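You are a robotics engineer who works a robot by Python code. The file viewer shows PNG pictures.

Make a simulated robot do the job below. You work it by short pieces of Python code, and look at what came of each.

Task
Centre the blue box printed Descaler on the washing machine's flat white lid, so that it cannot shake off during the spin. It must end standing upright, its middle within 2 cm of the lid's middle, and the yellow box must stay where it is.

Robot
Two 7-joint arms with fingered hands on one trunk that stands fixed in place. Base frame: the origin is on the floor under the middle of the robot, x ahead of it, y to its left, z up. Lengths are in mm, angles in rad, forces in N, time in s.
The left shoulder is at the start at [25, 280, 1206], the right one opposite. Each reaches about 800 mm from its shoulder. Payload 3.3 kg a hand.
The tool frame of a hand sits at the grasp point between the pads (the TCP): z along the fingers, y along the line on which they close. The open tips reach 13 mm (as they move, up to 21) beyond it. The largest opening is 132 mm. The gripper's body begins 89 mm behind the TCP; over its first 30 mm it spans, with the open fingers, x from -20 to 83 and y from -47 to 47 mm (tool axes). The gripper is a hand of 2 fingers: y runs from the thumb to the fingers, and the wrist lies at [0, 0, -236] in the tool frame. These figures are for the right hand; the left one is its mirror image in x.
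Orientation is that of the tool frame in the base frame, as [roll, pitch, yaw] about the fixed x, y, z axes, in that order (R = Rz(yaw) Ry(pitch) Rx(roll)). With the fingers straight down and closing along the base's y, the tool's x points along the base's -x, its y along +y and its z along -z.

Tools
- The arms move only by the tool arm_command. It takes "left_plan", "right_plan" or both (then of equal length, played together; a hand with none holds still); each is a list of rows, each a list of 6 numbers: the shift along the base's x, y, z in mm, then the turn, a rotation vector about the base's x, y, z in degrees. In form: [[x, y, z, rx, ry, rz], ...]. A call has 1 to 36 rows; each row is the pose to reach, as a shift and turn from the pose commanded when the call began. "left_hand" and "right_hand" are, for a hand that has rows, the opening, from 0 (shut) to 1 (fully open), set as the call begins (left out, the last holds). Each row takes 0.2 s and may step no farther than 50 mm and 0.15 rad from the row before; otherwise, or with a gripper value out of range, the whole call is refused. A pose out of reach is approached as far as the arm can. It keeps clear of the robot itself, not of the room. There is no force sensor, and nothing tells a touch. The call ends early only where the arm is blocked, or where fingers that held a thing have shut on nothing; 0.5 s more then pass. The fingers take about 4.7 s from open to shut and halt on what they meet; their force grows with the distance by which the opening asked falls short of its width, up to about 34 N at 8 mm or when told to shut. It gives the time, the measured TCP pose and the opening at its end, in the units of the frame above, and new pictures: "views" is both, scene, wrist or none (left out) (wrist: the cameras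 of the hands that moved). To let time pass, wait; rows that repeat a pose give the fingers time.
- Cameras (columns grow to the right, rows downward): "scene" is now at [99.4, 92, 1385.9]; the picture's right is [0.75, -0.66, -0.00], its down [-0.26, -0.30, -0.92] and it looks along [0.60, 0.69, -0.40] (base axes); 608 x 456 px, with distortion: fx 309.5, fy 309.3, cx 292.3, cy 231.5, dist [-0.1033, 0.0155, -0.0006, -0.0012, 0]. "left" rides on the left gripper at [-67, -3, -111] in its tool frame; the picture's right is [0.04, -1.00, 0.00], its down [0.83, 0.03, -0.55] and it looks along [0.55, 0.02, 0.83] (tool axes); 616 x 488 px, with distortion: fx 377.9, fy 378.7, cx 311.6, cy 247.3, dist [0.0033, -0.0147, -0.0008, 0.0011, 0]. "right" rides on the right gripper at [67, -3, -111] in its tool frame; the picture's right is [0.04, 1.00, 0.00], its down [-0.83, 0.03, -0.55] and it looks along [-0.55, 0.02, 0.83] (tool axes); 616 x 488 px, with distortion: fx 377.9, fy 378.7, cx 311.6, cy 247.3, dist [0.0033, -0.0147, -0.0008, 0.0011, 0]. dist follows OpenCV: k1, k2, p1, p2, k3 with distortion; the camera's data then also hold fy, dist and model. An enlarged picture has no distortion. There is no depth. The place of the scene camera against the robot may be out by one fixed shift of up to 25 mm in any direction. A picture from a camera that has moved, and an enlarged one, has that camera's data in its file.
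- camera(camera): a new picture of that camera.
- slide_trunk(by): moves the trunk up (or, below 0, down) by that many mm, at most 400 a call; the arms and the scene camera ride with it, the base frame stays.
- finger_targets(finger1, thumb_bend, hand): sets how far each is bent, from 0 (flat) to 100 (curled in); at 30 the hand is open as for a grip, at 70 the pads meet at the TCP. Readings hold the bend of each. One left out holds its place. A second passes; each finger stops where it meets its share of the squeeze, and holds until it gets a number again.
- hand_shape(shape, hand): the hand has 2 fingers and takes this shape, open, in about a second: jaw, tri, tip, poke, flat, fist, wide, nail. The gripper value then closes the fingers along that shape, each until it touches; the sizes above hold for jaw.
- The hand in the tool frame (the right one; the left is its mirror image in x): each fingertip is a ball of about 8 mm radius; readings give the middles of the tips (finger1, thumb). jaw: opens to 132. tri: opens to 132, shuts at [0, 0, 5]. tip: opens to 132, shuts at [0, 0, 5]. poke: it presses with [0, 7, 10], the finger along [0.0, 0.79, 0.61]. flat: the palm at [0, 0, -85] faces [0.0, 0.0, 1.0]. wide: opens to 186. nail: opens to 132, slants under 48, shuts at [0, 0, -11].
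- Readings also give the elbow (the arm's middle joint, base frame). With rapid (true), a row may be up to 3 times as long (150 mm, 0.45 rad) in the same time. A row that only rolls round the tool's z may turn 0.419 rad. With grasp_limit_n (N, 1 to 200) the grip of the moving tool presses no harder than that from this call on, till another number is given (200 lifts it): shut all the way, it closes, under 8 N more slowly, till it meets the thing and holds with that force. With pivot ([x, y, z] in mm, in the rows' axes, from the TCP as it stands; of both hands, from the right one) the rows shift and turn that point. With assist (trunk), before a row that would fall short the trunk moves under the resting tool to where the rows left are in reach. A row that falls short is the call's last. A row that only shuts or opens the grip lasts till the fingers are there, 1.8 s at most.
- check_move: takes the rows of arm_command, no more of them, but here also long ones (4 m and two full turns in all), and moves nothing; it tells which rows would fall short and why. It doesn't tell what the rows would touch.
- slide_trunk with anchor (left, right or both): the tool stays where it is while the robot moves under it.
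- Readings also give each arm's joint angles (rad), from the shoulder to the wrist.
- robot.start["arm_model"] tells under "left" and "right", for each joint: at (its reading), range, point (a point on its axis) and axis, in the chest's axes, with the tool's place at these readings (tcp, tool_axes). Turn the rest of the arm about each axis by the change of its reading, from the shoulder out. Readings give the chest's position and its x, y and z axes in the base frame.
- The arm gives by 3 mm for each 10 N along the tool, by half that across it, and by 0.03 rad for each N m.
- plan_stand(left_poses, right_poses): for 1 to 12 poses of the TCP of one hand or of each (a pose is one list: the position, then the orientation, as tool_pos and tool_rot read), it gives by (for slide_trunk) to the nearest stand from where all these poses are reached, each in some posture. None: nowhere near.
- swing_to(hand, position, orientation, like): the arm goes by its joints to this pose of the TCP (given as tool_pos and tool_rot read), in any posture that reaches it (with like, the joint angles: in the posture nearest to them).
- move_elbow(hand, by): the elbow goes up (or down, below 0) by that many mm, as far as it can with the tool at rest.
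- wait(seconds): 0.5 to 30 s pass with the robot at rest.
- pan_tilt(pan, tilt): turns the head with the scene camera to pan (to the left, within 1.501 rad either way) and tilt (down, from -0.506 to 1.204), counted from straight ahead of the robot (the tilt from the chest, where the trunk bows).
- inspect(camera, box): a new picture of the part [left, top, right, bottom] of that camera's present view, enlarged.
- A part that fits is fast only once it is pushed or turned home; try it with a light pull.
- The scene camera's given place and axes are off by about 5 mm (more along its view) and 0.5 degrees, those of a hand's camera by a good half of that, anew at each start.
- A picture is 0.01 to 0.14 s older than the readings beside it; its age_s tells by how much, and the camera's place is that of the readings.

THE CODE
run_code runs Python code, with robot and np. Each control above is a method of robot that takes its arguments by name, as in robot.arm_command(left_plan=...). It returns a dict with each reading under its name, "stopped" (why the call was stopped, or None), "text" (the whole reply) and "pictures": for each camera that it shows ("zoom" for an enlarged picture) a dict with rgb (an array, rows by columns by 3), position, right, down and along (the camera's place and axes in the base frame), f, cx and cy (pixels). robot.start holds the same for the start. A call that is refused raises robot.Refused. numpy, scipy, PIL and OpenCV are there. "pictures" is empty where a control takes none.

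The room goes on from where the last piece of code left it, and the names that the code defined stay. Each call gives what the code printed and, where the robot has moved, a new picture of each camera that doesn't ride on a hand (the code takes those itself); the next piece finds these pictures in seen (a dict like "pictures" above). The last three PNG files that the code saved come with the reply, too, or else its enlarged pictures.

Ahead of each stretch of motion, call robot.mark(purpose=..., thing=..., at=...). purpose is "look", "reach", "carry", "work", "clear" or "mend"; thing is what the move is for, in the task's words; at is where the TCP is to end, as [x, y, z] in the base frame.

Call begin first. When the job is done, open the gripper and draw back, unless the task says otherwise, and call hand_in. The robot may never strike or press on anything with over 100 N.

Request:
begin()

```text
The code runs in /workdir/runs/start0.
time: 0.0
left_tool_pos: [339.3, 452.8, 1066.0]
left_tool_rot: [-3.139, -0.003, -3.141]
left_finger_gap: 131.6
left_shape: jaw
left_bend: [30.0, 30.0]
left_fingertips: [[0.2, 73.7, 4.8], [0.4, -74.9, 5.0]]
left_joint angles: [2.26, -0.185, 1.768, 1.805, 1.346, 0.62, -1.625]
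left_elbow: [255.4, 254.1, 1381.8]
right_tool_pos: [280.0, 51.4, 1195.4]
right_tool_rot: [-3.138, 0.0, -3.14]
right_finger_gap: 131.6
right_shape: jaw
right_bend: [30.0, 30.0]
right_fingertips: [[0.4, 74.0, 4.5], [0.5, -73.5, 4.6]]
right_joint angles: [2.908, -0.347, -2.339, 1.344, 0.223, 1.365, 2.648]
right_elbow: [113.6, -163.7, 1458.7]
trunk travel left (down, up): [-487.0, 274.0]
chest position: [8.4, 1.6, 1205.3]
chest axes: [[0.9997, 0.0, -0.0258], [0.0, 1.0, -0.0017], [0.0258, 0.0017, 0.9997]]
head pan, tilt: [0.853, 0.403]
at 0 s; pictures: scene
```

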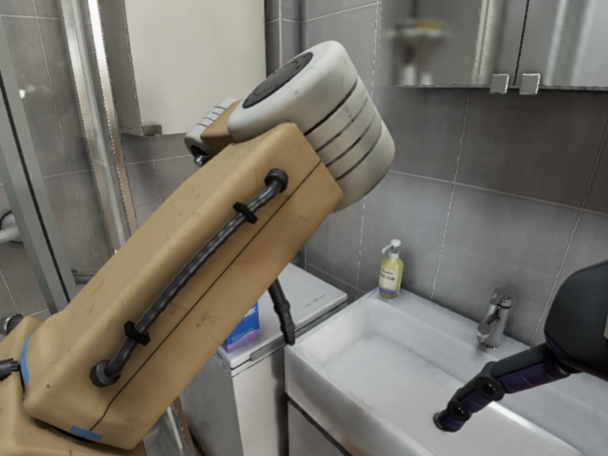

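```python
from PIL import Image
import json
print(robot.start.keys())
for c in ['left','right']:
    r=robot.camera(camera=c)
    p=r['pictures'][c]
    print({k:v for k,v in p.items() if k!='rgb'})
    Image.fromarray(p['rgb']).save(f'{c}0.png')
    globals()[c+'0']=p
print({k:v for k,v in robot.start['pictures']['scene'].items() if k!='rgb'})
print(robot.start['arm_model'])
```

```text
dict_keys(['stopped', 'text', 'time', 'left_tool_pos', 'left_tool_rot', 'left_finger_gap', 'left_shape', 'left_bend', 'left_fingertips', 'left_joint angles', 'left_elbow', 'right_tool_pos', 'right_tool_rot', 'right_finger_gap', 'right_shape', 'right_bend', 'right_fingertips', 'right_joint angles', 'right_elbow', 'trunk travel left (down, up)', 'chest position', 'chest axes', 'head pan, tilt', 'pictures', 'arm_model'])
{'position': array([ 406.7,  450.6, 1177.9]), 'right': array([-0.041 , -0.9992,  0.0019]), 'down': array([-0.8319,  0.0352,  0.5538]), 'along': array([-0.5533,  0.0211, -0.8327]), 'f': 377.9, 'cx': 311.6, 'cy': 247.3, 'fy': 378.7, 'dist': array([ 0.0033, -0.0147, -0.0008,  0.0011,  0.    ]), 'model': 'radial', 'age_s': 0.02}
{'position': array([ 212.3,   49.2, 1306.5]), 'right': array([-4.090e-02,  9.992e-01,  1.000e-04]), 'down': array([0.8341, 0.0341, 0.5506]), 'along': array([ 0.5501,  0.0225, -0.8348]), 'f': 377.9, 'cx': 311.6, 'cy': 247.3, 'fy': 378.7, 'dist': array([ 0.0033, -0.0147, -0.0008,  0.0011,  0.    ]), 'model': 'radial', 'age_s': 0.039}
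{'position': array([  99.4,   92. , 1385.9]), 'right': array([ 0.754 , -0.6568, -0.0012]), 'down': array([-0.2607, -0.2976, -0.9184]), 'along': array([ 0.6029,  0.6928, -0.3956]), 'f': 309.5, 'cx': 292.3, 'cy': 231.5, 'fy': 309.3, 'dist': array([-0.1033,  0.0155, -0.0006, -0.0012,  0.    ]), 'model': 'radial', 'age_s': 0.031}
{'left': {'at': [2.26072, -0.18553, 1.76749, 1.80397, 1.34582, 0.61942, -1.6242], 'range': [[-1.15192, 2.96706], [-0.40143, 2.56563], [-2.56563, 2.56563], [0.03491, 2.51327], [-1.46608, 1.46608], [-2.00713, 2.00713], [-3.00197, 3.00197]], 'point': [[16.3, 212.1, 1.2], [16.3, 278.2, 1.4], [82.4, 262.0, 56.2], [244.0, 251.5, 183.2], [282.8, 446.9, 165.1], [325.4, 449.2, 108.6], [326.9, 449.3, 53.7]], 'axis': [[0.0, -1.0, -0.0017], [-0.6388, -0.0013, 0.7694], [-0.7562, 0.1855, -0.6275], [-0.5988, 0.1908, 0.7779], [-0.7967, -0.0422, -0.6029], [-0.0535, 0.9986, 0.0008], [-0.0276, -0.0023, 0.9996]], 'slides': [False, False, False, False, False, False, False], 'tcp': [331.9, 449.7, -127.6], 'tool_axes': [[-0.9996, -0.0001, -0.0276], [-0.0001, 1.0, 0.0023], [0.0276, 0.0023, -0.9996]]}, 'right': {'at': [2.90842, -0.34662, -2.33857, 1.3439, 0.22323, 1.36555, 2.64749], 'range': [[-1.15192, 2.96706], [-0.40143, 2.56563], [-2.56563, 2.56563], [0.03491, 2.51327], [-1.46608, 1.46608], [-2.00713, 2.00713], [-3.00197, 3.00197]], 'point': [[16.3, -216.2, 0.5], [16.3, -282.2, 0.4], [35.1, -252.7, 80.5], [96.4, -164.6, 256.0], [227.6, -13.8, 248.4], [260.8, 47.2, 235.0], [262.4, 47.4, 180.0]], 'axis': [[0.0, -1.0, -0.0017], [0.9736, 0.0004, -0.2281], [0.2145, 0.3382, 0.9163], [-0.7543, 0.6533, -0.0645], [0.0695, 0.1772, 0.9817], [-0.8801, 0.4742, -0.0233], [0.0277, 0.0022, -0.9996]], 'slides': [False, False, False, False, False, False, False], 'tcp': [267.4, 47.8, -1.3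], 'tool_axes': [[-0.9996, 0.0, -0.0277], [-0.0001, 1.0, 0.0022], [0.0277, 0.0022, -0.9996]]}}
at 0 s; pictures: left0.png, right0.png
```

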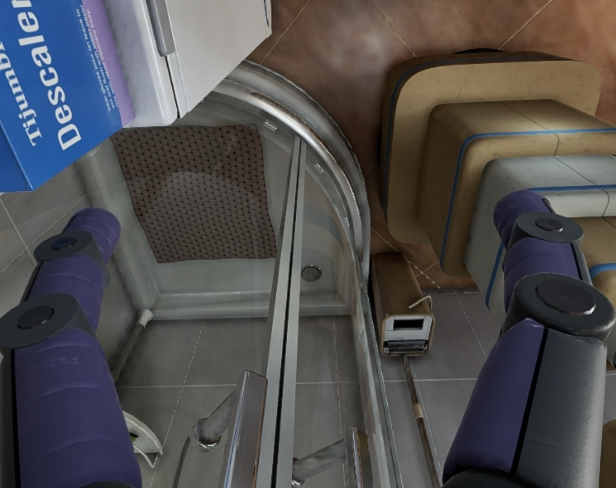

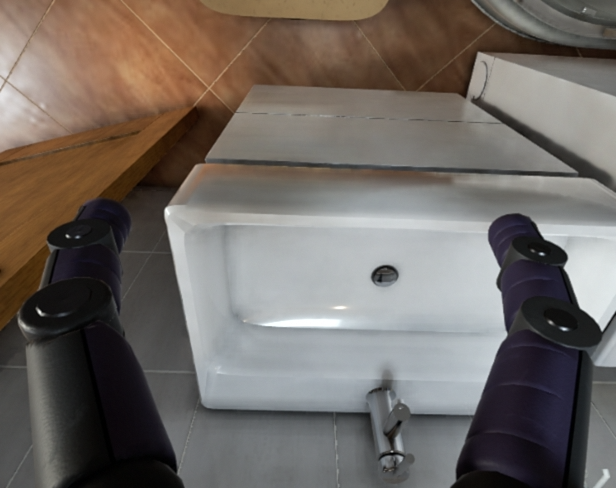

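```python
import cv2
from scipy.spatial.transform import Rotation as Rot
def ray(p,u,v):
    if 'dist' in p and p.get('dist') is not None:
        K=np.array([[p['f'],0,p['cx']],[0,p.get('fy',p['f']),p['cy']],[0,0,1]])
        x,y=cv2.undistortPointsIter(np.array([[[u,v]]],float),K,np.array(p['dist'],float),None,None,(3,100,1e-9))[0,0]
    else:
        x=(u-p['cx'])/p['f']; y=(v-p['cy'])/p.get('fy',p['f'])
    d=x*np.array(p['right'])+y*np.array(p['down'])+np.array(p['along'])
    return np.array(p['position'],float),d/np.linalg.norm(d)
def onz(p,u,v,z):
    o,d=ray(p,u,v); return o+d*(z-o[2])/d[2]
def tri(*rs):
    A=np.zeros((3,3));b=np.zeros(3)
    for o,d in rs:
        M=np.eye(3)-np.outer(d,d);A+=M;b+=M@o
    X=np.linalg.solve(A,b)
    return X,[float(np.linalg.norm(np.cross(X-o,d))) for o,d in rs]
def proj(p,X):
    X=np.atleast_2d(np.array(X,float))-p['position']
    c=np.stack([X@p['right'],X@p['down'],X@p['along']],1)
    K=np.array([[p['f'],0,p['cx']],[0,p.get('fy',p['f']),p['cy']],[0,0,1]])
    d=np.array(p['dist'],float) if p.get('dist') is not None else np.zeros(5)
    return cv2.projectPoints(c,np.zeros(3),np.zeros(3),K,d)[0][:,0]
scene0=robot.start['pictures']['scene']
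z0=robot.inspect(camera='scene',box=[190,240,380,400])['pictures']['zoom']
z1=robot.inspect(camera='left',box=[0,0,300,230])['pictures']['zoom']
print({k:(v if k!='rgb' else v.shape) for k,v in z0.items()})
print({k:(v if k!='rgb' else v.shape) for k,v in z1.items()})
```

```text
{'position': array([  99.4,   92. , 1385.9]), 'right': array([ 0.754 , -0.6568, -0.0012]), 'down': array([-0.2607, -0.2976, -0.9184]), 'along': array([ 0.6029,  0.6928, -0.3956]), 'f': 838.9, 'cx': 324.3, 'cy': -23.1, 'age_s': 0.031, 'rgb': (454, 608, 3)}
{'position': array([ 406.7,  450.6, 1177.9]), 'right': array([-0.041 , -0.9992,  0.0019]), 'down': array([-0.8319,  0.0352,  0.5538]), 'along': array([-0.5533,  0.0211, -0.8327]), 'f': 761.6, 'cx': 639.2, 'cy': 507.0, 'age_s': 0.02, 'rgb': (488, 616, 3)}
at 0 s; pictures: 004_zoom.png, 005_zoom.png
```

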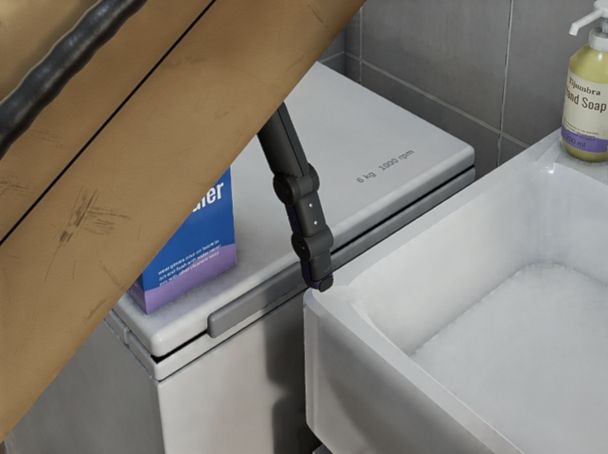

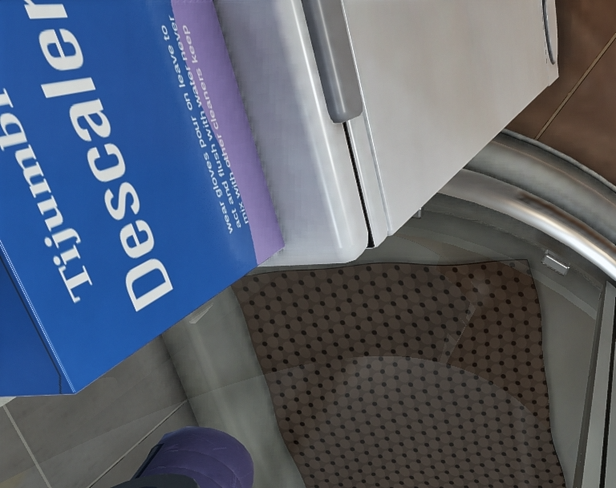

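```python
for n,a,b in [('box bl',(147,314),(284,248)),('box purple top l',(144,291),(257,265)),('lid corner low',(156,357),(366,250)),('handle',(211,329),(348,119))]:
    print(n,tri(ray(z0,*a),ray(z1,*b)))
for z in (850,870,890):
    print(z,[onz(z0,*q,z).round() for q in [(152,335),(474,149),(318,62),(147,314),(237,265)]])
```

```text
box bl (array([331.97886459, 593.34395368, 856.50302595]), [7.047812196111928, 7.047812196112154])
box purple top l (array([332.07270889, 593.96827792, 881.1328897 ]), [7.072735526552246, 7.072735526552215])
lid corner low (array([323.94640856, 568.83943719, 833.38920467]), [6.69816933010792, 6.698169330107665])
handle (array([375.21871783, 565.32397551, 830.39757007]), [6.259022667114329, 6.259022667114196])
850 [array([329., 569., 850.]), array([727., 564., 850.]), array([725., 824., 850.]), array([337., 591., 850.]), array([427., 589., 850.])]
870 [array([320., 551., 870.]), array([703., 546., 870.]), array([702., 797., 870.]), array([328., 573., 870.]), array([415., 570., 870.])]
890 [array([311., 533., 890.]), array([680., 529., 890.]), array([679., 769., 890.]), array([319., 554., 890.]), array([403., 552., 890.])]
at 0 s; pictures: none, as the robot has not moved
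```

```python
def Rtool(az,pitch,camtop=True):
    az=np.radians(az);p=np.radians(pitch)
    z=np.array([np.cos(az)*np.cos(p),np.sin(az)*np.cos(p),-np.sin(p)])
    up=np.array([np.cos(az)*np.sin(p),np.sin(az)*np.sin(p),np.cos(p)])
    x=-up if camtop else up
    return np.stack([x,np.cross(z,x),z],1)
def rpy(R): return Rot.from_matrix(R).as_euler('xyz')
def Rof(e): return Rot.from_euler('xyz',e).as_matrix()
st=robot.start
P0=np.array(st['left_tool_pos']);R0=Rof(st['left_tool_rot'])
# box top
o,d=ray(z1,75,392); 
for y in (588,593,598): print('top corner',o+d*(y-o[1])/d[1])
for z in (850,856): print(onz(z1,284,248,z),onz(z1,213,0,z))
print('shower', [onz(left0,*q,120).round() for q in [(300,140),(365,290),(220,92),(340,185)]])
for ct in (True,False):
  for pitch in (20,35,50):
    Rg=Rtool(90,pitch,ct); Rp=Rtool(55,pitch,ct)
    g=np.array([378,615,965.]);pl=np.array([525,800,965.])
    rows=[list(g-Rg[:,2]*100-P0)+list(Rot.from_matrix(Rg@R0.T).as_rotvec(degrees=True)),
          list(g-P0)+list(Rot.from_matrix(Rg@R0.T).as_rotvec(degrees=True)),
          list(pl-P0)+list(Rot.from_matrix(Rp@R0.T).as_rotvec(degrees=True))]
    try:
        r=robot.check_move(left_plan=[[float(x) for x in w] for w in rows]); print(ct,pitch,r['text'])
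    except Exception as e: print(e)
    r=robot.plan_stand(left_poses=[[float(x) for x in list(g)+list(rpy(Rg))],[float(x) for x in list(pl)+list(rpy(Rp))]]); print('   ',r['text'])
```

```text
top corner [ 334.49027805  588.         1011.10641454]
top corner [ 331.86255891  593.         1005.03677897]
top corner [329.23483977 598.         998.9671434 ]
[326.07544293 603.05764582 850.        ] [413.09286531 602.44654735 850.        ]
[327.55073218 600.26793592 856.        ] [412.97588699 599.66801949 856.        ]
shower [array([ 68., 495., 120.]), array([-490.,  291.,  120.]), array([205., 699., 120.]), array([-74., 382., 120.])]
True 20 left hand would fall short: row 1, 2, 3 (row 1: the arm would meet the robot's body; short by 55.0 mm and 1.012 rad; another posture of the arm reaches the last pose; with assist the robot looks for a place from which the rows are in reach)
left fingertips at the last pose, as now bent (base frame): [[467.0, 846.0, 965.0], [589.0, 760.0, 964.0]]
    by: -200.0
True 35 left hand would fall short: row 1, 2 (row 1: the arm would meet the robot's body; short by 36.0 mm and 0.646 rad; another posture of the arm reaches the last pose; with assist the robot looks for a place from which the rows are in reach)
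left fingertips at the last pose, as now bent (base frame): [[466.0, 845.0, 964.0], [588.0, 760.0, 963.0]]
    by: -100.0
True 50 left hand would fall short: row 3 (row 3: joint 3 at its end (1 is at the shoulder); short by 16.0 mm and 0.035 rad; no clear posture reaches the last pose from here; with assist the robot looks for a place from which the rows are in reach)
left fingertips at the last pose, as now bent (base frame): [[466.0, 844.0, 963.0], [588.0, 759.0, 962.0]]
    by: None
False 20 left hand would fall short: row 1, 2, 3 (row 1: the arm would meet the robot's body; short by 58.0 mm and 1.082 rad; another posture of the arm reaches the last pose; with assist the robot looks for a place from which the rows are in reach)
left fingertips at the last pose, as now bent (base frame): [[588.0, 761.0, 965.0], [466.0, 846.0, 964.0]]
    by: -200.0
False 35 left hand would fall short: row 1, 2, 3 (row 1: the arm would meet the robot's body; short by 55.0 mm and 0.977 rad; another posture of the arm reaches the last pose; with assist the robot looks for a place from which the rows are in reach)
left fingertips at the last pose, as now bent (base frame): [[587.0, 760.0, 963.0], [466.0, 846.0, 963.0]]
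    by: -100.0
False 50 left hand would fall short: row 1, 2, 3 (row 1: the arm would meet the robot's body; short by 33.0 mm and 0.506 rad; no clear posture reaches the last pose from here; with assist the robot looks for a place from which the rows are in reach)
left fingertips at the last pose, as now bent (base frame): [[587.0, 759.0, 963.0], [465.0, 845.0, 962.0]]
    by: None
at 0 s; pictures: scene
```

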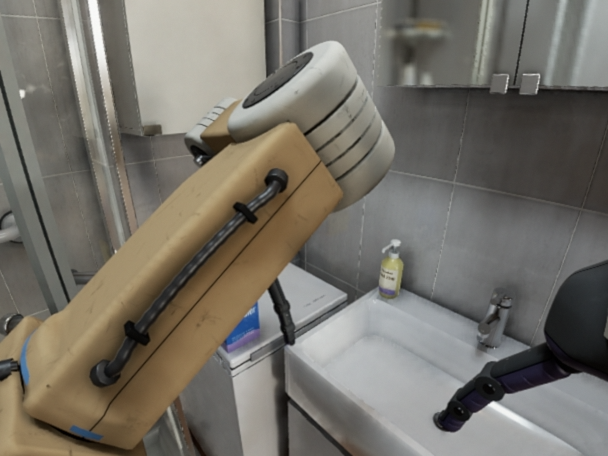

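```python
from scipy.optimize import least_squares
AM=st['arm_model']['left']
q_at=np.array(AM['at']);lo,hi=np.array(AM['range']).T
PT=np.array(AM['point']);AX=np.array(AM['axis']);AX/=np.linalg.norm(AX,axis=1)[:,None]
CH=(np.array(st['chest position']),np.array(st['chest axes']).T)
def fk(q,ch=None):
    c,C=ch or CH
    R=np.eye(3);t=np.zeros(3);pts=[]
    for i in range(7):
        pts.append(R@PT[i]+t)
        Ri=Rot.from_rotvec(AX[i]*(q[i]-q_at[i])).as_matrix()
        t=t+R@(PT[i]-Ri@PT[i]);R=R@Ri
    p=R@np.array(AM['tcp'])+t
    return C@p+c, C@R@np.array(AM['tool_axes']).T, np.array(pts)@C.T+c
q0=np.array(st['left_joint angles'])
print(fk(q0))
def iks(P,R,n=40,ch=None,seed=0):
    rng=np.random.default_rng(seed);out=[]
    def res(q):
        p,Rr,_=fk(q,ch); return np.r_[(p-P)/200,Rot.from_matrix(Rr@R.T).as_rotvec()]
    for k in range(n):
        s=least_squares(res,rng.uniform(lo,hi),bounds=(lo,hi),max_nfev=50)
        if s.cost<1e-5: out.append(s.x)
    return out
np.set_printoptions(precision=2,suppress=True,linewidth=160)
for name,P,R in [('grasp',[378,615,965],Rtool(90,35)),('place',[525,800,965],Rtool(55,35))]:
    print(name)
    for q in sorted(iks(np.array(P,float),R),key=lambda q:q[2]): print(q,fk(q)[2][3].round())
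```

```text
(array([ 336.42042548,  450.84055786, 1067.89988756]), array([[-1.00001380e+00, -5.92058454e-05,  2.18758239e-04],
       [-1.66775083e-04,  1.00000369e+00, -8.93190310e-04],
       [-2.18418194e-04, -8.91929150e-04, -1.00001749e+00]]), array([[  24.72607   ,  213.70204   , 1205.71853   ],
       [  24.73129307,  279.80238   , 1205.80609835],
       [  92.27022483,  263.74105837, 1258.86847772],
       [ 257.19934662,  253.56309898, 1381.55213107],
       [ 295.32054629,  448.9418195 , 1361.82830319],
       [ 336.39043334,  451.09510326, 1304.19780439],
       [ 336.3866287 ,  451.01971473, 1249.27539299]]))
grasp
[-1.11  2.56  0.41  1.63 -1.43 -0.25 -0.62] [ 262.  429. 1289.]
[-1.11  2.55  0.43  1.62 -1.45 -0.26 -0.62] [ 261.  431. 1287.]
[-1.11  2.55  0.44  1.62 -1.45 -0.27 -0.62] [ 261.  432. 1287.]
[ 0.88 -0.17  0.62  1.63  1.43 -0.25  0.64] [ 258.  248. 1032.]
[ 0.89 -0.18  0.65  1.63  1.4  -0.23  0.63] [ 260.  244. 1035.]
[ 1.18 -0.4   1.2   1.73  0.92  0.01  0.43] [ 284.  191. 1103.]
[ 1.96 -0.17  2.53  1.78 -0.34  0.15 -0.14] [ 303.  247. 1289.]
[ 1.97 -0.16  2.54  1.78 -0.35  0.15 -0.15] [ 303.  250. 1291.]
place
[ 1.59  0.98 -2.04  0.63 -0.54 -0.26 -2.43] [ 207.  508. 1193.]
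[ 1.51  1.01 -1.79  0.62 -0.56 -0.34 -2.6 ] [ 202.  512. 1184.]
[ 1.39  1.03 -1.5   0.63 -0.55 -0.43 -2.78] [ 196.  515. 1173.]
[ 1.27  1.04 -1.2   0.64 -0.53 -0.52 -2.97] [ 190.  517. 1161.]
[ 1.26  1.04 -1.19  0.64 -0.53 -0.53 -2.98] [ 190.  517. 1160.]
[ 1.05  1.   -0.69  0.68 -0.44 -0.68  2.96] [ 183.  516. 1135.]
[ 1.02  0.99 -0.61  0.69 -0.42 -0.7   2.91] [ 182.  515. 1130.]
[ 1.    0.99 -0.57  0.69 -0.41 -0.71  2.87] [ 182.  514. 1128.]
[ 0.93  0.94 -0.38  0.71 -0.34 -0.76  2.7 ] [ 182.  510. 1115.]
[ 0.84  0.8   0.01  0.75 -0.09 -0.84  2.22] [ 191.  489. 1087.]
[ 1.04  0.51  0.65  0.68  0.44 -0.67  1.13] [ 245.  437. 1095.]
[ 1.21  0.44  1.04  0.63  0.55 -0.45  0.64] [ 264.  427. 1125.]
[ 1.24  0.44  1.1   0.62  0.56 -0.41  0.57] [ 266.  427. 1129.]
at 0 s; pictures: none, as the robot has not moved
```

```python
def ik_near(P,R,qs,ch=None,w=0.002):
    def res(q):
        p,Rr,_=fk(q,ch); return np.r_[(p-P)/200,Rot.from_matrix(Rr@R.T).as_rotvec(),w*(q-qs)]
    s=least_squares(res,np.clip(qs,lo+1e-3,hi-1e-3),bounds=(lo,hi)); return s.x,np.linalg.norm(res(s.x)[:6])
for pitch in (30,35,40):
  for P in ([378,535,1025],[378,545,1060]):
    R=Rtool(90,pitch);print(pitch,P)
    for j3 in (0.5,0.7,0.9,1.1,1.3):
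        def res(q):
            p,Rr,_=fk(q); return np.r_[(p-np.array(P))/200,Rot.from_matrix(Rr@R.T).as_rotvec(),q[2]-j3]
        s=least_squares(res,[1,-.2,j3,1.7,1.3,-.2,.6],bounds=(lo,hi))
        print('  ',s.x,round(float(np.sqrt(2*s.cost)),3),fk(s.x)[2][3].round())
```

```text
30 [378, 535, 1025]
   [ 0.92 -0.4   0.5   1.81  1.47  0.03  0.53] 0.021 [ 253.  178. 1054.]
   [ 1.05 -0.4   0.65  1.71  1.43  0.09  0.52] 0.116 [ 271.  182. 1082.]
   [ 1.19 -0.4   0.83  1.6   1.36  0.19  0.54] 0.2 [ 286.  185. 1114.]
   [ 1.33 -0.4   1.03  1.48  1.27  0.34  0.57] 0.262 [ 296.  188. 1147.]
   [ 1.45 -0.4   1.25  1.41  1.14  0.5   0.56] 0.303 [ 302.  191. 1176.]
30 [378, 545, 1060]
   [ 1.01 -0.4   0.51  1.85  1.47  0.06  0.41] 0.012 [ 267.  179. 1075.]
   [ 1.13 -0.4   0.66  1.76  1.41  0.11  0.41] 0.089 [ 281.  182. 1103.]
   [ 1.27 -0.4   0.83  1.66  1.34  0.2   0.42] 0.175 [ 293.  185. 1136.]
   [ 1.41 -0.4   1.04  1.55  1.24  0.34  0.43] 0.239 [ 300.  188. 1169.]
   [ 1.54 -0.4   1.25  1.48  1.11  0.49  0.42] 0.283 [ 303.  191. 1200.]
35 [378, 535, 1025]
   [ 0.94 -0.4   0.53  1.84  1.47 -0.01  0.48] 0.068 [ 258.  179. 1060.]
   [ 1.09 -0.4   0.67  1.76  1.47  0.05  0.44] 0.073 [ 276.  182. 1093.]
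   [ 1.23 -0.4   0.84  1.67  1.39  0.13  0.44] 0.155 [ 290.  185. 1124.]
   [ 1.37 -0.4   1.04  1.57  1.3   0.26  0.45] 0.219 [ 299.  189. 1157.]
   [ 1.5  -0.4   1.25  1.51  1.17  0.4   0.43] 0.262 [ 303.  191. 1189.]
35 [378, 545, 1060]
   [ 1.04 -0.4   0.54  1.87  1.47  0.03  0.37] 0.075 [ 271.  179. 1083.]
   [ 1.18 -0.4   0.68  1.79  1.45  0.08  0.34] 0.044 [ 286.  182. 1115.]
   [ 1.31 -0.4   0.85  1.71  1.38  0.16  0.34] 0.127 [ 296.  186. 1147.]
   [ 1.45 -0.4   1.05  1.62  1.28  0.28  0.34] 0.192 [ 302.  189. 1181.]
   [ 1.59 -0.4   1.26  1.56  1.14  0.41  0.31] 0.236 [ 303.  191. 1213.]
40 [378, 535, 1025]
   [ 0.98 -0.4   0.57  1.86  1.47 -0.04  0.44] 0.131 [ 262.  180. 1066.]
   [ 1.13 -0.4   0.71  1.79  1.47  0.02  0.39] 0.051 [ 280.  183. 1101.]
   [ 1.27 -0.4   0.86  1.72  1.43  0.09  0.36] 0.105 [ 292.  186. 1134.]
   [ 1.4  -0.4   1.06  1.64  1.32  0.2   0.35] 0.168 [ 300.  189. 1167.]
   [ 1.54 -0.4   1.26  1.59  1.19  0.32  0.33] 0.212 [ 303.  191. 1199.]
40 [378, 545, 1060]
   [ 1.08 -0.4   0.58  1.88  1.47  0.01  0.33] 0.141 [ 275.  180. 1091.]
   [ 1.22 -0.4   0.71  1.82  1.47  0.07  0.29] 0.029 [ 289.  183. 1125.]
   [ 1.35 -0.4   0.87  1.75  1.41  0.14  0.27] 0.075 [ 298.  186. 1158.]
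   [ 1.49 -0.4   1.06  1.68  1.31  0.24  0.26] 0.138 [ 302.  189. 1191.]
   [ 1.63 -0.4   1.27  1.63  1.17  0.35  0.23] 0.183 [ 303.  191. 1224.]
at 0 s; pictures: none, as the robot has not moved
```

```python
from scipy.optimize import minimize
def best(P,R,qs=[1,-.2,.65,1.7,1.3,-.2,.6],ch=None):
    P=np.array(P,float)
    def eq(x):
        p,Rr,_=fk(x[:7],ch); return np.r_[(p-P)/200,Rot.from_matrix(Rr@R.T).as_rotvec()]
    s=minimize(lambda x:-x[7],np.r_[qs,0],constraints=[{'type':'eq','fun':eq},{'type':'ineq','fun':lambda x:np.r_[x[:7]-lo-x[7],hi-x[:7]-x[7]]}],method='SLSQP',options={'maxiter':40})
    return s.x[:7],s.x[7]
for az,pitch in ((90,25),(90,35),(90,45),(78,35)):
  for P in ([378,550,1060],[378,580,1050],[378,615,1050],[378,580,1000],[378,615,965],[378,615,940]):
    q,m=best(P,Rtool(az,pitch)); print(az,pitch,P,q,round(m,2),fk(q)[2][3].round())
q1,m=best([372,555,1065],Rtool(80,35))
print(q1,m)
for t in np.linspace(0,1,11):
    q=q0+(q1-q0)*t;p,R,pts=fk(q);print(round(t,1),p.round(),(p+R@[0,80,5]).round(),(p+R@[0,-80,5]).round(),R[:,2],pts[3].round(),pts[5].round())
```

```text
90 25 [378, 550, 1060] [ 0.93 -0.38  0.45  1.84  1.44  0.06  0.48] 0.02 [ 257.  184. 1056.]
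90 25 [378, 580, 1050] [ 0.93 -0.32  0.52  1.81  1.38 -0.    0.49] 0.08 [ 261.  202. 1052.]
90 25 [378, 615, 1050] [ 0.97 -0.25  0.61  1.76  1.32 -0.06  0.49] 0.15 [ 270.  223. 1057.]
90 25 [378, 580, 1000] [ 0.8  -0.3   0.51  1.74  1.37 -0.05  0.67] 0.1 [ 240.  206. 1022.]
90 25 [378, 615, 965] [ 0.75 -0.22  0.58  1.63  1.29 -0.13  0.8 ] 0.18 [ 234.  231. 1007.]
90 25 [378, 615, 940] [ 0.7  -0.21  0.57  1.58  1.27 -0.14  0.9 ] 0.19 [224. 235. 996.]
90 35 [378, 550, 1060] [ 1.13 -0.4   0.63  1.83  1.46  0.06  0.34] 0.0 [ 281.  182. 1104.]
90 35 [378, 580, 1050] [ 1.14 -0.34  0.71  1.79  1.4  -0.    0.34] 0.06 [ 287.  201. 1102.]
90 35 [378, 615, 1050] [ 1.19 -0.26  0.8   1.74  1.33 -0.04  0.32] 0.14 [ 296.  223. 1110.]
90 35 [378, 580, 1000] [ 0.99 -0.32  0.69  1.76  1.39 -0.08  0.49] 0.08 [ 270.  204. 1064.]
90 35 [378, 615, 965] [ 0.94 -0.24  0.76  1.66  1.3  -0.17  0.6 ] 0.16 [ 265.  230. 1047.]
90 35 [378, 615, 940] [ 0.87 -0.23  0.74  1.61  1.29 -0.2   0.69] 0.17 [ 255.  233. 1031.]
90 45 [378, 550, 1060] [ 1.37 -0.39  0.86  1.79  1.46  0.1   0.22] 0.01 [ 299.  189. 1161.]
90 45 [378, 580, 1050] [ 1.38 -0.32  0.94  1.75  1.39  0.05  0.21] 0.08 [ 305.  209. 1162.]
90 45 [378, 615, 1050] [ 1.43 -0.24  1.03  1.68  1.31  0.03  0.18] 0.16 [ 312.  233. 1174.]
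90 45 [378, 580, 1000] [ 1.22 -0.32  0.91  1.74  1.38 -0.05  0.32] 0.08 [ 295.  210. 1119.]
90 45 [378, 615, 965] [ 1.17 -0.23  0.99  1.64  1.29 -0.14  0.4 ] 0.17 [ 295.  236. 1101.]
90 45 [378, 615, 940] [ 1.09 -0.22  0.97  1.61  1.29 -0.19  0.48] 0.18 [ 286.  239. 1081.]
78 35 [378, 550, 1060] [ 1.07 -0.4   0.59  2.05  1.47 -0.15  0.05] -0.0 [ 274.  180. 1089.]
78 35 [378, 580, 1050] [ 1.08 -0.34  0.68  2.    1.41 -0.23  0.06] 0.06 [ 280.  199. 1088.]
78 35 [378, 615, 1050] [ 1.14 -0.27  0.78  1.94  1.33 -0.28  0.05] 0.13 [ 290.  222. 1097.]
78 35 [378, 580, 1000] [ 0.9  -0.32  0.64  1.97  1.39 -0.32  0.25] 0.08 [ 256.  204. 1043.]
78 35 [378, 615, 965] [ 0.82 -0.23  0.7   1.86  1.29 -0.43  0.4 ] 0.17 [ 246.  231. 1020.]
78 35 [378, 615, 940] [ 0.73 -0.21  0.66  1.82  1.27 -0.46  0.52] 0.19 [ 229.  236. 1001.]
[ 1.1  -0.4   0.6   2.04  1.46 -0.12  0.06] 0.0048344449426689536
0.0 [ 336.  451. 1068.] [ 336.  531. 1063.] [ 336.  371. 1063.] [ 0. -0. -1.] [ 257.  254. 1382.] [ 336.  451. 1304.]
0.1 [ 327.  477. 1055.] [ 309.  555. 1058.] [ 344.  399. 1043.] [-0.03  0.09 -1.  ] [ 274.  248. 1356.] [ 333.  456. 1291.]
0.2 [ 318.  501. 1048.] [ 284.  573. 1058.] [ 351.  431. 1028.] [-0.05  0.18 -0.98] [ 288.  242. 1329.] [ 329.  457. 1280.]
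0.3 [ 311.  523. 1045.] [ 264.  586. 1062.] [ 357.  463. 1018.] [-0.07  0.29 -0.96] [ 298.  235. 1300.] [ 327.  456. 1271.]
0.4 [ 307.  542. 1046.] [ 251.  595. 1067.] [ 363.  494. 1015.] [-0.08  0.39 -0.92] [ 305.  229. 1271.] [ 326.  451. 1263.]
0.5 [ 307.  558. 1049.] [ 243.  600. 1073.] [ 371.  521. 1017.] [-0.08  0.49 -0.87] [ 309.  221. 1241.] [ 327.  443. 1255.]
0.6 [ 312.  569. 1055.] [ 242.  601. 1077.] [ 381.  542. 1024.] [-0.07  0.58 -0.81] [ 310.  214. 1210.] [ 329.  432. 1247.]
0.7 [ 321.  575. 1060.] [ 248.  599. 1079.] [ 395.  557. 1034.] [-0.04  0.66 -0.75] [ 307.  206. 1180.] [ 331.  419. 1238.]
0.8 [ 335.  575. 1065.] [ 258.  594. 1078.] [ 412.  562. 1045.] [ 0.    0.73 -0.69] [ 300.  198. 1151.] [ 334.  403. 1227.]
0.9 [ 352.  568. 1067.] [ 274.  586. 1072.] [ 431.  558. 1055.] [ 0.07  0.78 -0.63] [ 291.  190. 1122.] [ 337.  385. 1215.]
1.0 [ 372.  555. 1065.] [ 294.  573. 1062.] [ 451.  545. 1062.] [ 0.14  0.81 -0.57] [ 277.  182. 1095.] [ 338.  364. 1201.]
at 0 s; pictures: none, as the robot has not moved
```

```python
L=lambda a:[float(x) for x in a]
Ppre=np.array([377,575,1055.]);Rg=Rtool(90,30)
q1,m=best(Ppre,Rg);print(q1,m)
path=[fk(q0+(q1-q0)*t) for t in np.linspace(0,1,21)]
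tips=np.array([[p+R@[0,s*80,5] for s in(1,-1)] for p,R,_ in path])
print(tips[::2].reshape(-1,6).round())
bmin=np.array([325,590,850]);bmax=np.array([430,660,1012])
dbox=np.linalg.norm(np.maximum(np.maximum(bmin-tips,tips-bmax),0),axis=2).min();print('box clearance',dbox,'min x',tips[...,0].min())
if dbox>25 and tips[...,0].min()>215:
    robot.mark(purpose='reach',thing='blue box printed Descaler',at=L(Ppre))
    r=robot.swing_to(hand='left',position=L(Ppre),orientation=L(rpy(Rg)),like=L(q1));print(r['text'])
    left1=robot.camera(camera='left')['pictures']['left'];Image.fromarray(left1['rgb']).save('left1.png')
```

```text
[ 1.04 -0.34  0.6   1.82  1.41  0.    0.4 ] 0.058316833467792664
[[ 336.  531. 1063.  336.  371. 1063.]
 [ 307.  559. 1060.  346.  405. 1043.]
 [ 281.  580. 1062.  353.  441. 1027.]
 [ 261.  594. 1068.  359.  479. 1017.]
 [ 247.  603. 1075.  366.  515. 1014.]
 [ 240.  607. 1081.  373.  546. 1017.]
 [ 241.  608. 1085.  384.  571. 1024.]
 [ 247.  605. 1085.  398.  588. 1033.]
 [ 260.  600. 1080.  415.  595. 1043.]
 [ 277.  592. 1069.  436.  592. 1050.]
 [ 297.  579. 1053.  457.  579. 1052.]]
box clearance 19.020951695991617 min x 239.58972299119023
at 0 s; pictures: none, as the robot has not moved
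```

```python
Ppre=np.array([377,562,1072.])
q1,m=best(Ppre,Rg);print(q1,m)
path=[fk(q0+(q1-q0)*t) for t in np.linspace(0,1,21)]
tips=np.array([[p+R@[0,s*80,5] for s in(1,-1)] for p,R,_ in path])
dbox=np.linalg.norm(np.maximum(np.maximum(bmin-tips,tips-bmax),0),axis=2).min();print('box clearance',dbox,'min x',tips[...,0].min())
if dbox>25 and tips[...,0].min()>215:
    robot.mark(purpose='reach',thing='blue box printed Descaler',at=L(Ppre))
    r=robot.swing_to(hand='left',position=L(Ppre),orientation=L(rpy(Rg)),like=L(q1));print(r['text'])
    left1=robot.camera(camera='left')['pictures']['left'];Image.fromarray(left1['rgb']).save('left1.png')
```

```text
[ 1.07 -0.37  0.57  1.84  1.44  0.05  0.36] 0.029980109161171244
box clearance 32.54766668301534 min x 239.6602227068292
Traceback (most recent call last):
  File "code9", line 8, in <module>
    r=robot.swing_to(hand='left',position=L(Ppre),orientation=L(rpy(Rg)),like=L(q1));print(r['text'])
Refused: it found no way there; nothing moved
at 0 s; pictures: scene
```

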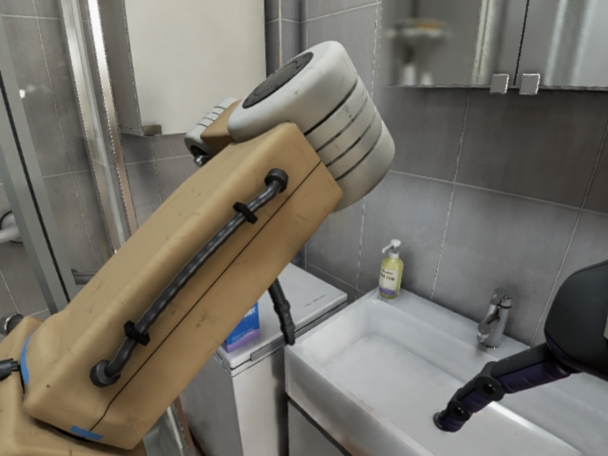

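```python
def row(P,R,Pc,Rc): return L(list(np.array(P)-Pc)+list(Rot.from_matrix(R@Rc.T).as_rotvec(degrees=True)))
for az,pitch in ((90,30),(90,40),(90,45)):
  for P in ([377,565,1072],[377,595,1072],[377,620,1072],[377,650,1072]):
    R=Rtool(az,pitch);q,m=best(P,R)
    path=[fk(q0+(q-q0)*t) for t in np.linspace(0,1,11)[1:]]
    r=robot.check_move(left_plan=[row(p,Rr,P0,R0) for p,Rr,_ in path])
    print(pitch,P,q,fk(q)[2][3].round(),r['text'].split('\n')[0])
print(r.keys())
```

```text
30 [377, 565, 1072] [ 1.08 -0.37  0.58  1.83  1.43  0.04  0.36] [ 278.  190. 1090.] left hand would fall short: row 9, 10 (row 9: the arm would meet the robot's body; short by 5.0 mm and 0.035 rad; the last pose is in reach with the trunk moved by 200.0 mm; with assist the robot looks for a place from which the rows are in reach)
30 [377, 595, 1072] [ 1.11 -0.31  0.65  1.8   1.37 -0.    0.34] [ 286.  208. 1095.] left hand would fall short: row 10 (row 10: the arm would meet the robot's body; short by 11.0 mm and 0.07 rad; another posture of the arm reaches the last pose; with assist the robot looks for a place from which the rows are in reach)
30 [377, 620, 1072] [ 1.14 -0.26  0.72  1.76  1.32 -0.04  0.33] [ 292.  224. 1100.] every row is in reach
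30 [377, 650, 1072] [ 1.18 -0.19  0.8   1.7   1.26 -0.07  0.33] [ 298.  244. 1108.] every row is in reach
40 [377, 565, 1072] [ 1.3  -0.37  0.78  1.8   1.43  0.08  0.23] [ 298.  193. 1145.] every row is in reach
40 [377, 595, 1072] [ 1.35 -0.31  0.87  1.75  1.37  0.04  0.21] [ 305.  213. 1154.] every row is in reach
40 [377, 620, 1072] [ 1.38 -0.25  0.93  1.7   1.31  0.03  0.19] [ 310.  230. 1162.] every row is in reach
40 [377, 650, 1072] [ 1.43 -0.18  1.01  1.64  1.24  0.01  0.18] [ 314.  251. 1173.] every row is in reach
45 [377, 565, 1072] [ 1.42 -0.36  0.9   1.77  1.42  0.11  0.18] [ 304.  198. 1176.] every row is in reach
45 [377, 595, 1072] [ 1.47 -0.29  0.99  1.72  1.36  0.09  0.15] [ 310.  219. 1186.] every row is in reach
45 [377, 620, 1072] [ 1.51 -0.23  1.05  1.66  1.3   0.08  0.13] [ 314.  237. 1195.] every row is in reach
45 [377, 650, 1072] [ 1.56 -0.16  1.14  1.59  1.22  0.08  0.12] [ 317.  259. 1208.] every row is in reach
dict_keys(['stopped', 'text', 'every row is in reach', 'left fingertips at the last pose, as now bent (base frame)', 'pictures'])
at 0 s; pictures: scene
```

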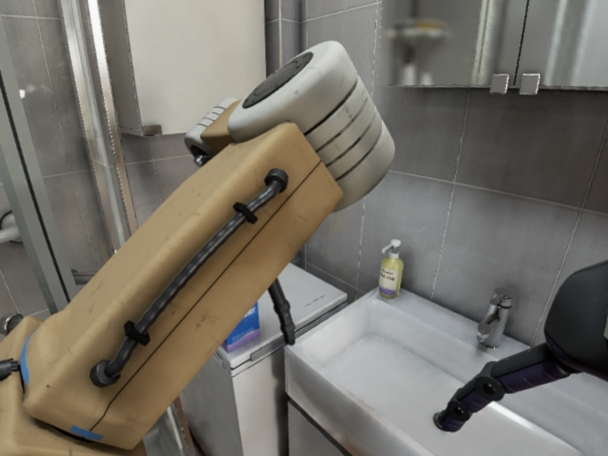

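```python
Rg=Rtool(90,33)
Ppre=np.array([377,615,1095.])
q1,m=best(Ppre,Rg);print(q1,m,fk(q1)[2][3])
path=[fk(q0+(q1-q0)*t) for t in np.linspace(0,1,21)]
tips=np.array([[p+R@[0,s*80,5] for s in(1,-1)] for p,R,_ in path])
print(tips[::2].reshape(-1,6).round())
dbox=np.linalg.norm(np.maximum(np.maximum(bmin-tips,tips-bmax),0),axis=2).min();print('box clearance',dbox,'min x',tips[...,0].min())
if dbox>25 and tips[...,0].min()>215:
    robot.mark(purpose='reach',thing='blue box printed Descaler',at=L(Ppre))
    r=robot.swing_to(hand='left',position=L(Ppre),orientation=L(rpy(Rg)),like=L(q1));print(r['text'])
    left1=robot.camera(camera='left')['pictures']['left'];Image.fromarray(left1['rgb']).save('left1.png')
```

```text
[ 1.28 -0.27  0.77  1.75  1.34  0.02  0.23] 0.13071163335555996 [ 302.8   220.99 1135.98]
[[ 336.  531. 1063.  336.  371. 1063.]
 [ 313.  558. 1062.  349.  403. 1047.]
 [ 292.  580. 1065.  360.  438. 1035.]
 [ 274.  597. 1071.  369.  475. 1028.]
 [ 262.  609. 1079.  377.  511. 1027.]
 [ 254.  617. 1086.  385.  544. 1031.]
 [ 252.  623. 1092.  395.  573. 1039.]
 [ 256.  625. 1097.  406.  596. 1052.]
 [ 265.  626. 1099.  421.  612. 1066.]
 [ 279.  624. 1097.  438.  620. 1080.]
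 [ 297.  619. 1092.  457.  619. 1092.]]
box clearance 32.041689518582544 min x 252.08010574926612
time: 2.9
left_tool_pos: [377.1, 615.8, 1095.1]
left_tool_rot: [3.135, 0.997, -1.576]
left_finger_gap: 131.6
left_shape: jaw
left_bend: [30.0, 30.0]
left_fingertips: [[0.2, 73.7, 4.8], [0.4, -74.9, 5.0]]
left_joint angles: [1.278, -0.278, 0.766, 1.777, 1.339, 0.021, 0.211]
left_elbow: [301.5, 219.3, 1137.1]
right_tool_pos: [280.0, 51.2, 1195.3]
right_tool_rot: [-3.138, 0.0, -3.14]
right_finger_gap: 131.6
right_shape: jaw
right_bend: [30.0, 30.0]
right_fingertips: [[0.4, 74.0, 4.5], [0.5, -73.5, 4.6]]
right_joint angles: [2.908, -0.347, -2.339, 1.342, 0.225, 1.368, 2.649]
right_elbow: [113.6, -163.7, 1458.7]
trunk travel left (down, up): [-487.0, 274.0]
chest position: [8.8, 1.4, 1205.1]
chest axes: [[0.9997, 0.0, -0.0261], [0.0, 1.0, -0.0015], [0.0261, 0.0015, 0.9997]]
head pan, tilt: [0.853, 0.403]
at 3 s; pictures: scene, left1.png
```

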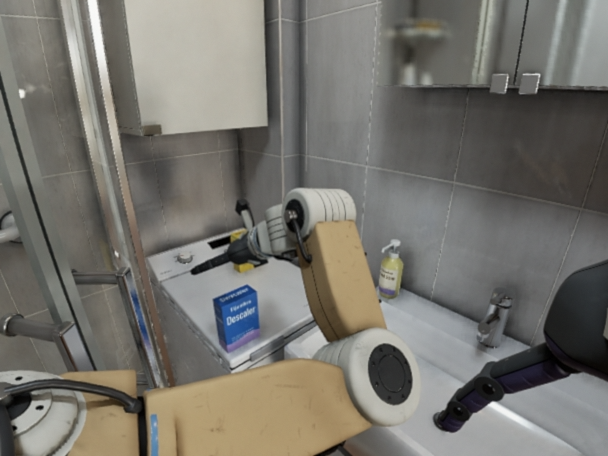

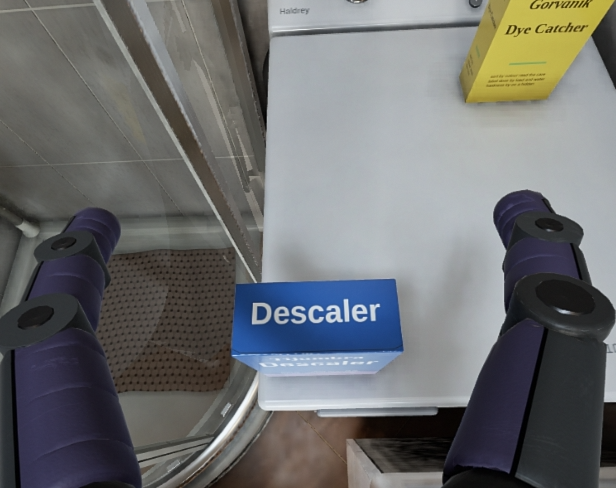

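```python
scene1=seen['scene']
za=robot.inspect(camera='scene',box=[135,215,335,380])['pictures']['zoom']
zb=robot.inspect(camera='left',box=[215,260,425,426])['pictures']['zoom']
zc=robot.inspect(camera='left',box=[240,0,616,298])['pictures']['zoom']
for z in (za,zb,zc): print({k:(v if k!='rgb' else v.shape) for k,v in z.items()})
```

```text
{'position': array([  99.8,   91.7, 1385.8]), 'right': array([ 0.75, -0.66, -0.  ]), 'down': array([-0.26, -0.3 , -0.92]), 'along': array([ 0.6 ,  0.69, -0.4 ]), 'f': 810.4, 'cx': 462.9, 'cy': 44.1, 'age_s': 0.028, 'rgb': (454, 608, 3)}
{'position': array([ 379.1,  559. , 1212.9]), 'right': array([ 1.  , -0.02, -0.04]), 'down': array([-0.03, -0.92, -0.4 ]), 'along': array([-0.03,  0.4 , -0.92]), 'f': 1107.7, 'cx': 283.8, 'cy': -36.8, 'age_s': 0.017, 'rgb': (488, 616, 3)}
{'position': array([ 379.1,  559. , 1212.9]), 'right': array([ 1.  , -0.02, -0.04]), 'down': array([-0.03, -0.92, -0.4 ]), 'along': array([-0.03,  0.4 , -0.92]), 'f': 613.8, 'cx': 116.6, 'cy': 404.8, 'age_s': 0.017, 'rgb': (488, 616, 3)}
at 3 s; pictures: 037_zoom.png, 038_zoom.png, 039_zoom.png
```

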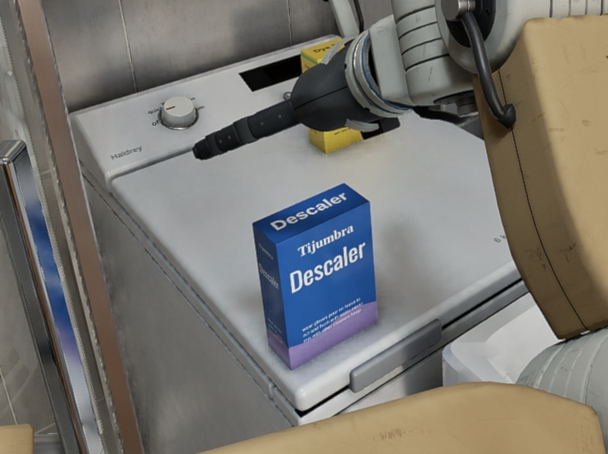

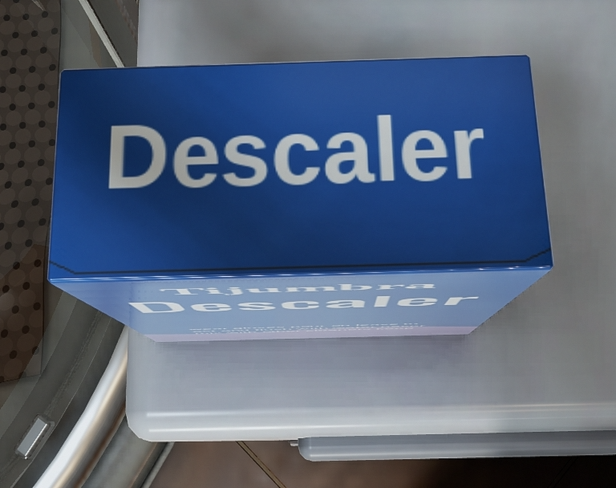

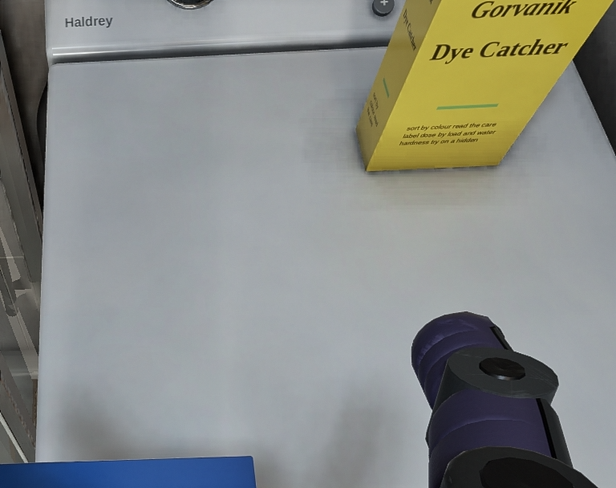

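```python
obs={'bfl':[(z1,284,248),(zb,157,342),(za,291,369)],
'tfl':[(z1,75,392),(zb,48,281),(za,276,245)],
'tfr':[(zb,553,267),(za,369,202)],
'tbl':[(zb,62,70),(za,252,224)],
'tbr':[(zb,528,55),(za,345,183)],
'bfr':[(zb,470,334),(za,377,321)],
'lidfl':[(zc,50,65),(za,110,181)],
'yel':[(zc,367,171),(za,327,153)]}
for k,v in obs.items(): print(k,tri(*[ray(*o) for o in v]))
print('hand only',tri(ray(z1,284,248),ray(zb,157,342)),tri(ray(z1,75,392),ray(zb,48,281)))
def adj(p,e):
    B=np.stack([p['right'],p['down'],p['along']],1)
    B2=B@Rot.from_rotvec(e[3:]).as_matrix()
    q=dict(p);q['position']=p['position']+B@e[:3];q['right'],q['down'],q['along']=B2.T
    return q
isscene=lambda p: p['position'][1]<200
def corners(b):
    cx,cy,zl,w,t,h,yaw=b;c,s=np.cos(yaw),np.sin(yaw)
    f=lambda a,bb,z:np.array([cx+c*a*w/2-s*bb*t/2,cy+s*a*w/2+c*bb*t/2,zl+z*h])
    return {'bfl':f(-1,-1,0),'bfr':f(1,-1,0),'bbl':f(-1,1,0),'bbr':f(1,1,0),'tfl':f(-1,-1,1),'tfr':f(1,-1,1),'tbl':f(-1,1,1),'tbr':f(1,1,1)}
def res(x):
    pts=corners(x[:7]);pts['lidfl']=np.r_[x[7:9],x[2]-1];pts['yel']=np.r_[x[9:11],x[2]]
    es,eh=x[11:17],x[17:23];out=[]
    for k,v in obs.items():
        for p,u,w in v: out+=list((proj(adj(p,es if isscene(p) else eh),pts[k])[0]-[u,w])/1.5)
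    return np.r_[out,es[:3]/13,es[3:]/0.008,eh[:3]/3,eh[3:]/0.005]
s=least_squares(res,np.r_[377,615,853,92,42,150,0,325,1050,570,900,np.zeros(12)],x_scale='jac')
X=s.x;print(s.cost,X[:7],X[6],X[7:11],X[11:14],X[14:17]*57.3,X[17:20],X[20:]*57.3)
print('sd',np.sqrt(np.diag(np.linalg.inv(s.jac.T@s.jac)))[:11])
ZL=X[2];es,eh=X[11:17],X[17:23]
print('far edge',[onz(adj(zc,eh),*q,ZL).round() for q in [(50,65),(200,58),(385,51)]])
print('left edge',[onz(adj(zc,eh),*q,ZL-4).round() for q in [(47,100),(42,250),(36,450)]],onz(adj(zb,eh),127,400,ZL-4))
print('right edge',[onz(adj(zc,eh),*q,ZL-3).round() for q in [(574,62),(615,152)]])
print('near edge',[onz(adj(zb,eh),*q,ZL-6).round() for q in [(160,442),(600,431)]])
print('scene',[onz(adj(z0,es),*q,ZL-3).round() for q in [(152,338),(474,149),(318,62)]])
print('yellow',[onz(adj(zc,eh),*q,ZL).round() for q in [(367,171),(499,165),(357,128)]])
```

```text
bfl (array([330.43, 589.46, 861.79]), [7.389984207168149, 2.815297033231763, 6.939901382660005])
tfl (array([329.4 , 589.39, 995.  ]), [9.188351873166697, 3.371985206808468, 9.361204797548252])
tfr (array([425.26, 590.33, 983.1 ]), [0.2860997767681935, 0.2860997767681878])
tbl (array([329.02, 629.56, 986.79]), [5.987620999849894, 5.9876209998498995])
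tbr (array([427.55, 635.24, 979.3 ]), [2.32601545918983, 2.326015459189798])
bfr (array([424.32, 588.29, 853.43]), [1.1545633807421676, 1.154563380742074])
lidfl (array([ 323.49, 1015.55,  850.98]), [11.431175196406233, 11.431175196405896])
yel (array([581.71, 932.21, 816.13]), [3.6338207270349687, 3.6338207270348377])
hand only (array([332.98, 586.54, 884.82]), [1.6741223410882689, 1.67412234108816]) (array([ 332.56,  586.85, 1012.21]), [2.344728094499107, 2.3447280944990982])
4.9286806470775515 [376.62 605.02 883.61  88.13  38.78 127.56   0.  ] 0.0017496004357501831 [324.28 988.38 545.05 867.57] [ -1.24 -16.     0.41] [ 0.25 -0.09  0.39] [2.75 1.58 1.97] [ 0.04 -0.21  0.04]
sd [ 1.39  2.89  7.64  2.06  0.95  2.87  0.    2.18 11.49  4.88  8.75]
far edge [array([325., 987., 884.]), array([440., 987., 884.]), array([579., 984., 884.])]
left edge [array([323., 955., 880.]), array([323., 816., 880.]), array([324., 676., 880.])] [324.33 570.64 879.61]
right edge [array([715., 966., 881.]), array([715., 877., 881.])]
near edge [array([334., 560., 878.]), array([455., 560., 878.])]
scene [array([324., 564., 881.]), array([714., 561., 881.]), array([715., 817., 881.])]
yellow [array([545., 868., 884.]), array([633., 868., 884.]), array([545., 907., 884.])]
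at 3 s; pictures: none, as the robot has not moved
```

```python
Pc=Ppre.copy();Rc=Rg.copy()
for pitch in (33,37,40):
  for azp in (90,75,68):
    R1=Rtool(90,pitch);R2=Rtool(azp,pitch)
    rows=[row([377,605,1030],R1,Pc,Rc),row([377,599,968],R1,Pc,Rc),row([380,603,995],R1,Pc,Rc),row([519,771,995],R2,Pc,Rc),row([519,771,968],R2,Pc,Rc)]
    print(pitch,azp,robot.check_move(left_plan=rows)['text'].split('\n')[0])
# scene camera check against the robot's own fingertips
Pm=np.array(r['left_tool_pos']);Rm=Rof(r['left_tool_rot'])
for t in r['left_fingertips']: print(proj(za,Pm+Rm@t),proj(adj(za,es),Pm+Rm@t), proj(left1,Pm+Rm@t),proj(adj(left1,eh),Pm+Rm@t))
for t in st['left_fingertips']: print(proj(z0,P0+R0@t),proj(adj(z0,es),P0+R0@t))
```

```text
33 90 left hand would fall short: row 4, 5 (row 4: the arm is stretched; short by 18.0 mm and 0.0 rad; the last pose is in reach with the trunk moved by -150.0 mm; with assist the robot looks for a place from which the rows are in reach)
33 75 every row is in reach
33 68 every row is in reach
37 90 left hand would fall short: row 4, 5 (row 4: the arm is stretched; short by 19.0 mm and 0.0 rad; no clear posture reaches the last pose from here; it does with the tool turned by [0.0, -0.314, -0.419] rad about the base axes; with assist the robot looks for a place from which the rows are in reach)
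37 75 every row is in reach
37 68 every row is in reach
40 90 left hand would fall short: row 4, 5 (row 4: the arm is stretched; short by 22.0 mm and 0.0 rad; no clear posture reaches the last pose from here; it does with the tool turned by [0.0, -0.332, -0.401] rad about the base axes; with assist the robot looks for a place from which the rows are in reach)
40 75 every row is in reach
40 68 every row is in reach
[[204.4  123.38]] [[207.77 150.21]] [[111.9  232.33]] [[103.12 228.09]]
[[368.54  68.7 ]] [[371.44  91.6 ]] [[527.95 218.53]] [[525.07 213.57]]
[[171.88 132.69]] [[175.96 161.05]]
[[312.23 245.32]] [[317.69 278.31]]
at 3 s; pictures: scene
```

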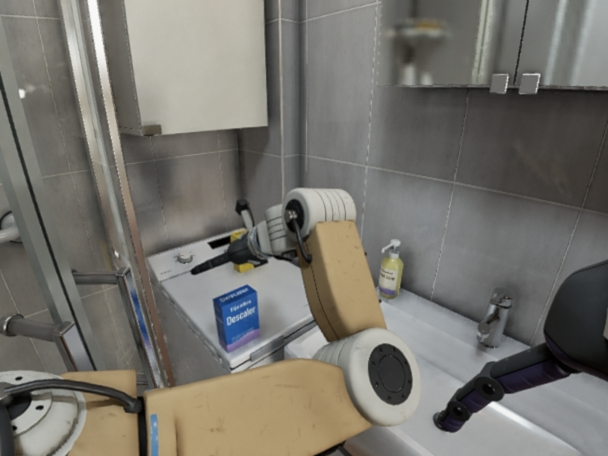

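```python
def ease(n): 
    t=np.arange(1,n+1)/n; return t*t*(3-2*t)
Pg=np.array([377,599,968.])
rows=[row(Pc+(Pg-Pc)*s_,Rg,Pc,Rc) for s_ in ease(7)]
print(robot.check_move(left_plan=rows)['text'])
robot.mark(purpose='reach',thing='blue box printed Descaler',at=L(Pg))
r=robot.arm_command(left_plan=rows,left_hand=0.9,views='wrist');Pc=Pg.copy()
def show(r): print(r['stopped'],*[f"{k}: {r[k]}" for k in r if k.startswith('left') or k in('time','chest position')],sep='\n')
show(r)
left2=r['pictures']['left'];Image.fromarray(left2['rgb']).save('left2.png')
zd=robot.inspect(camera='scene',box=[135,215,335,380])['pictures']['zoom'];Image.fromarray(zd['rgb']).save('zd.png')
```

```text
every row is in reach
left fingertips at the last pose, as now bent (base frame): [[303.0, 603.0, 965.0], [452.0, 603.0, 965.0]]
None
time: 4.7
left_tool_pos: [377.3, 599.6, 969.5]
left_tool_rot: [3.135, 0.997, -1.574]
left_finger_gap: 118.6
left_shape: jaw
left_bend: [34.0, 34.0]
left_fingertips: [[0.1, 67.4, 6.4], [-0.2, -68.4, 5.0]]
left_joint angles: [0.894, -0.295, 0.703, 1.724, 1.312, -0.131, 0.599]
left_elbow: [259.2, 213.2, 1038.4]
left joints allow a turn about the tool's z of: [3.665, 0.0]
chest position: [8.6, 1.4, 1205.5]
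at 5 s; pictures: scene, left2.png, zd.png
```

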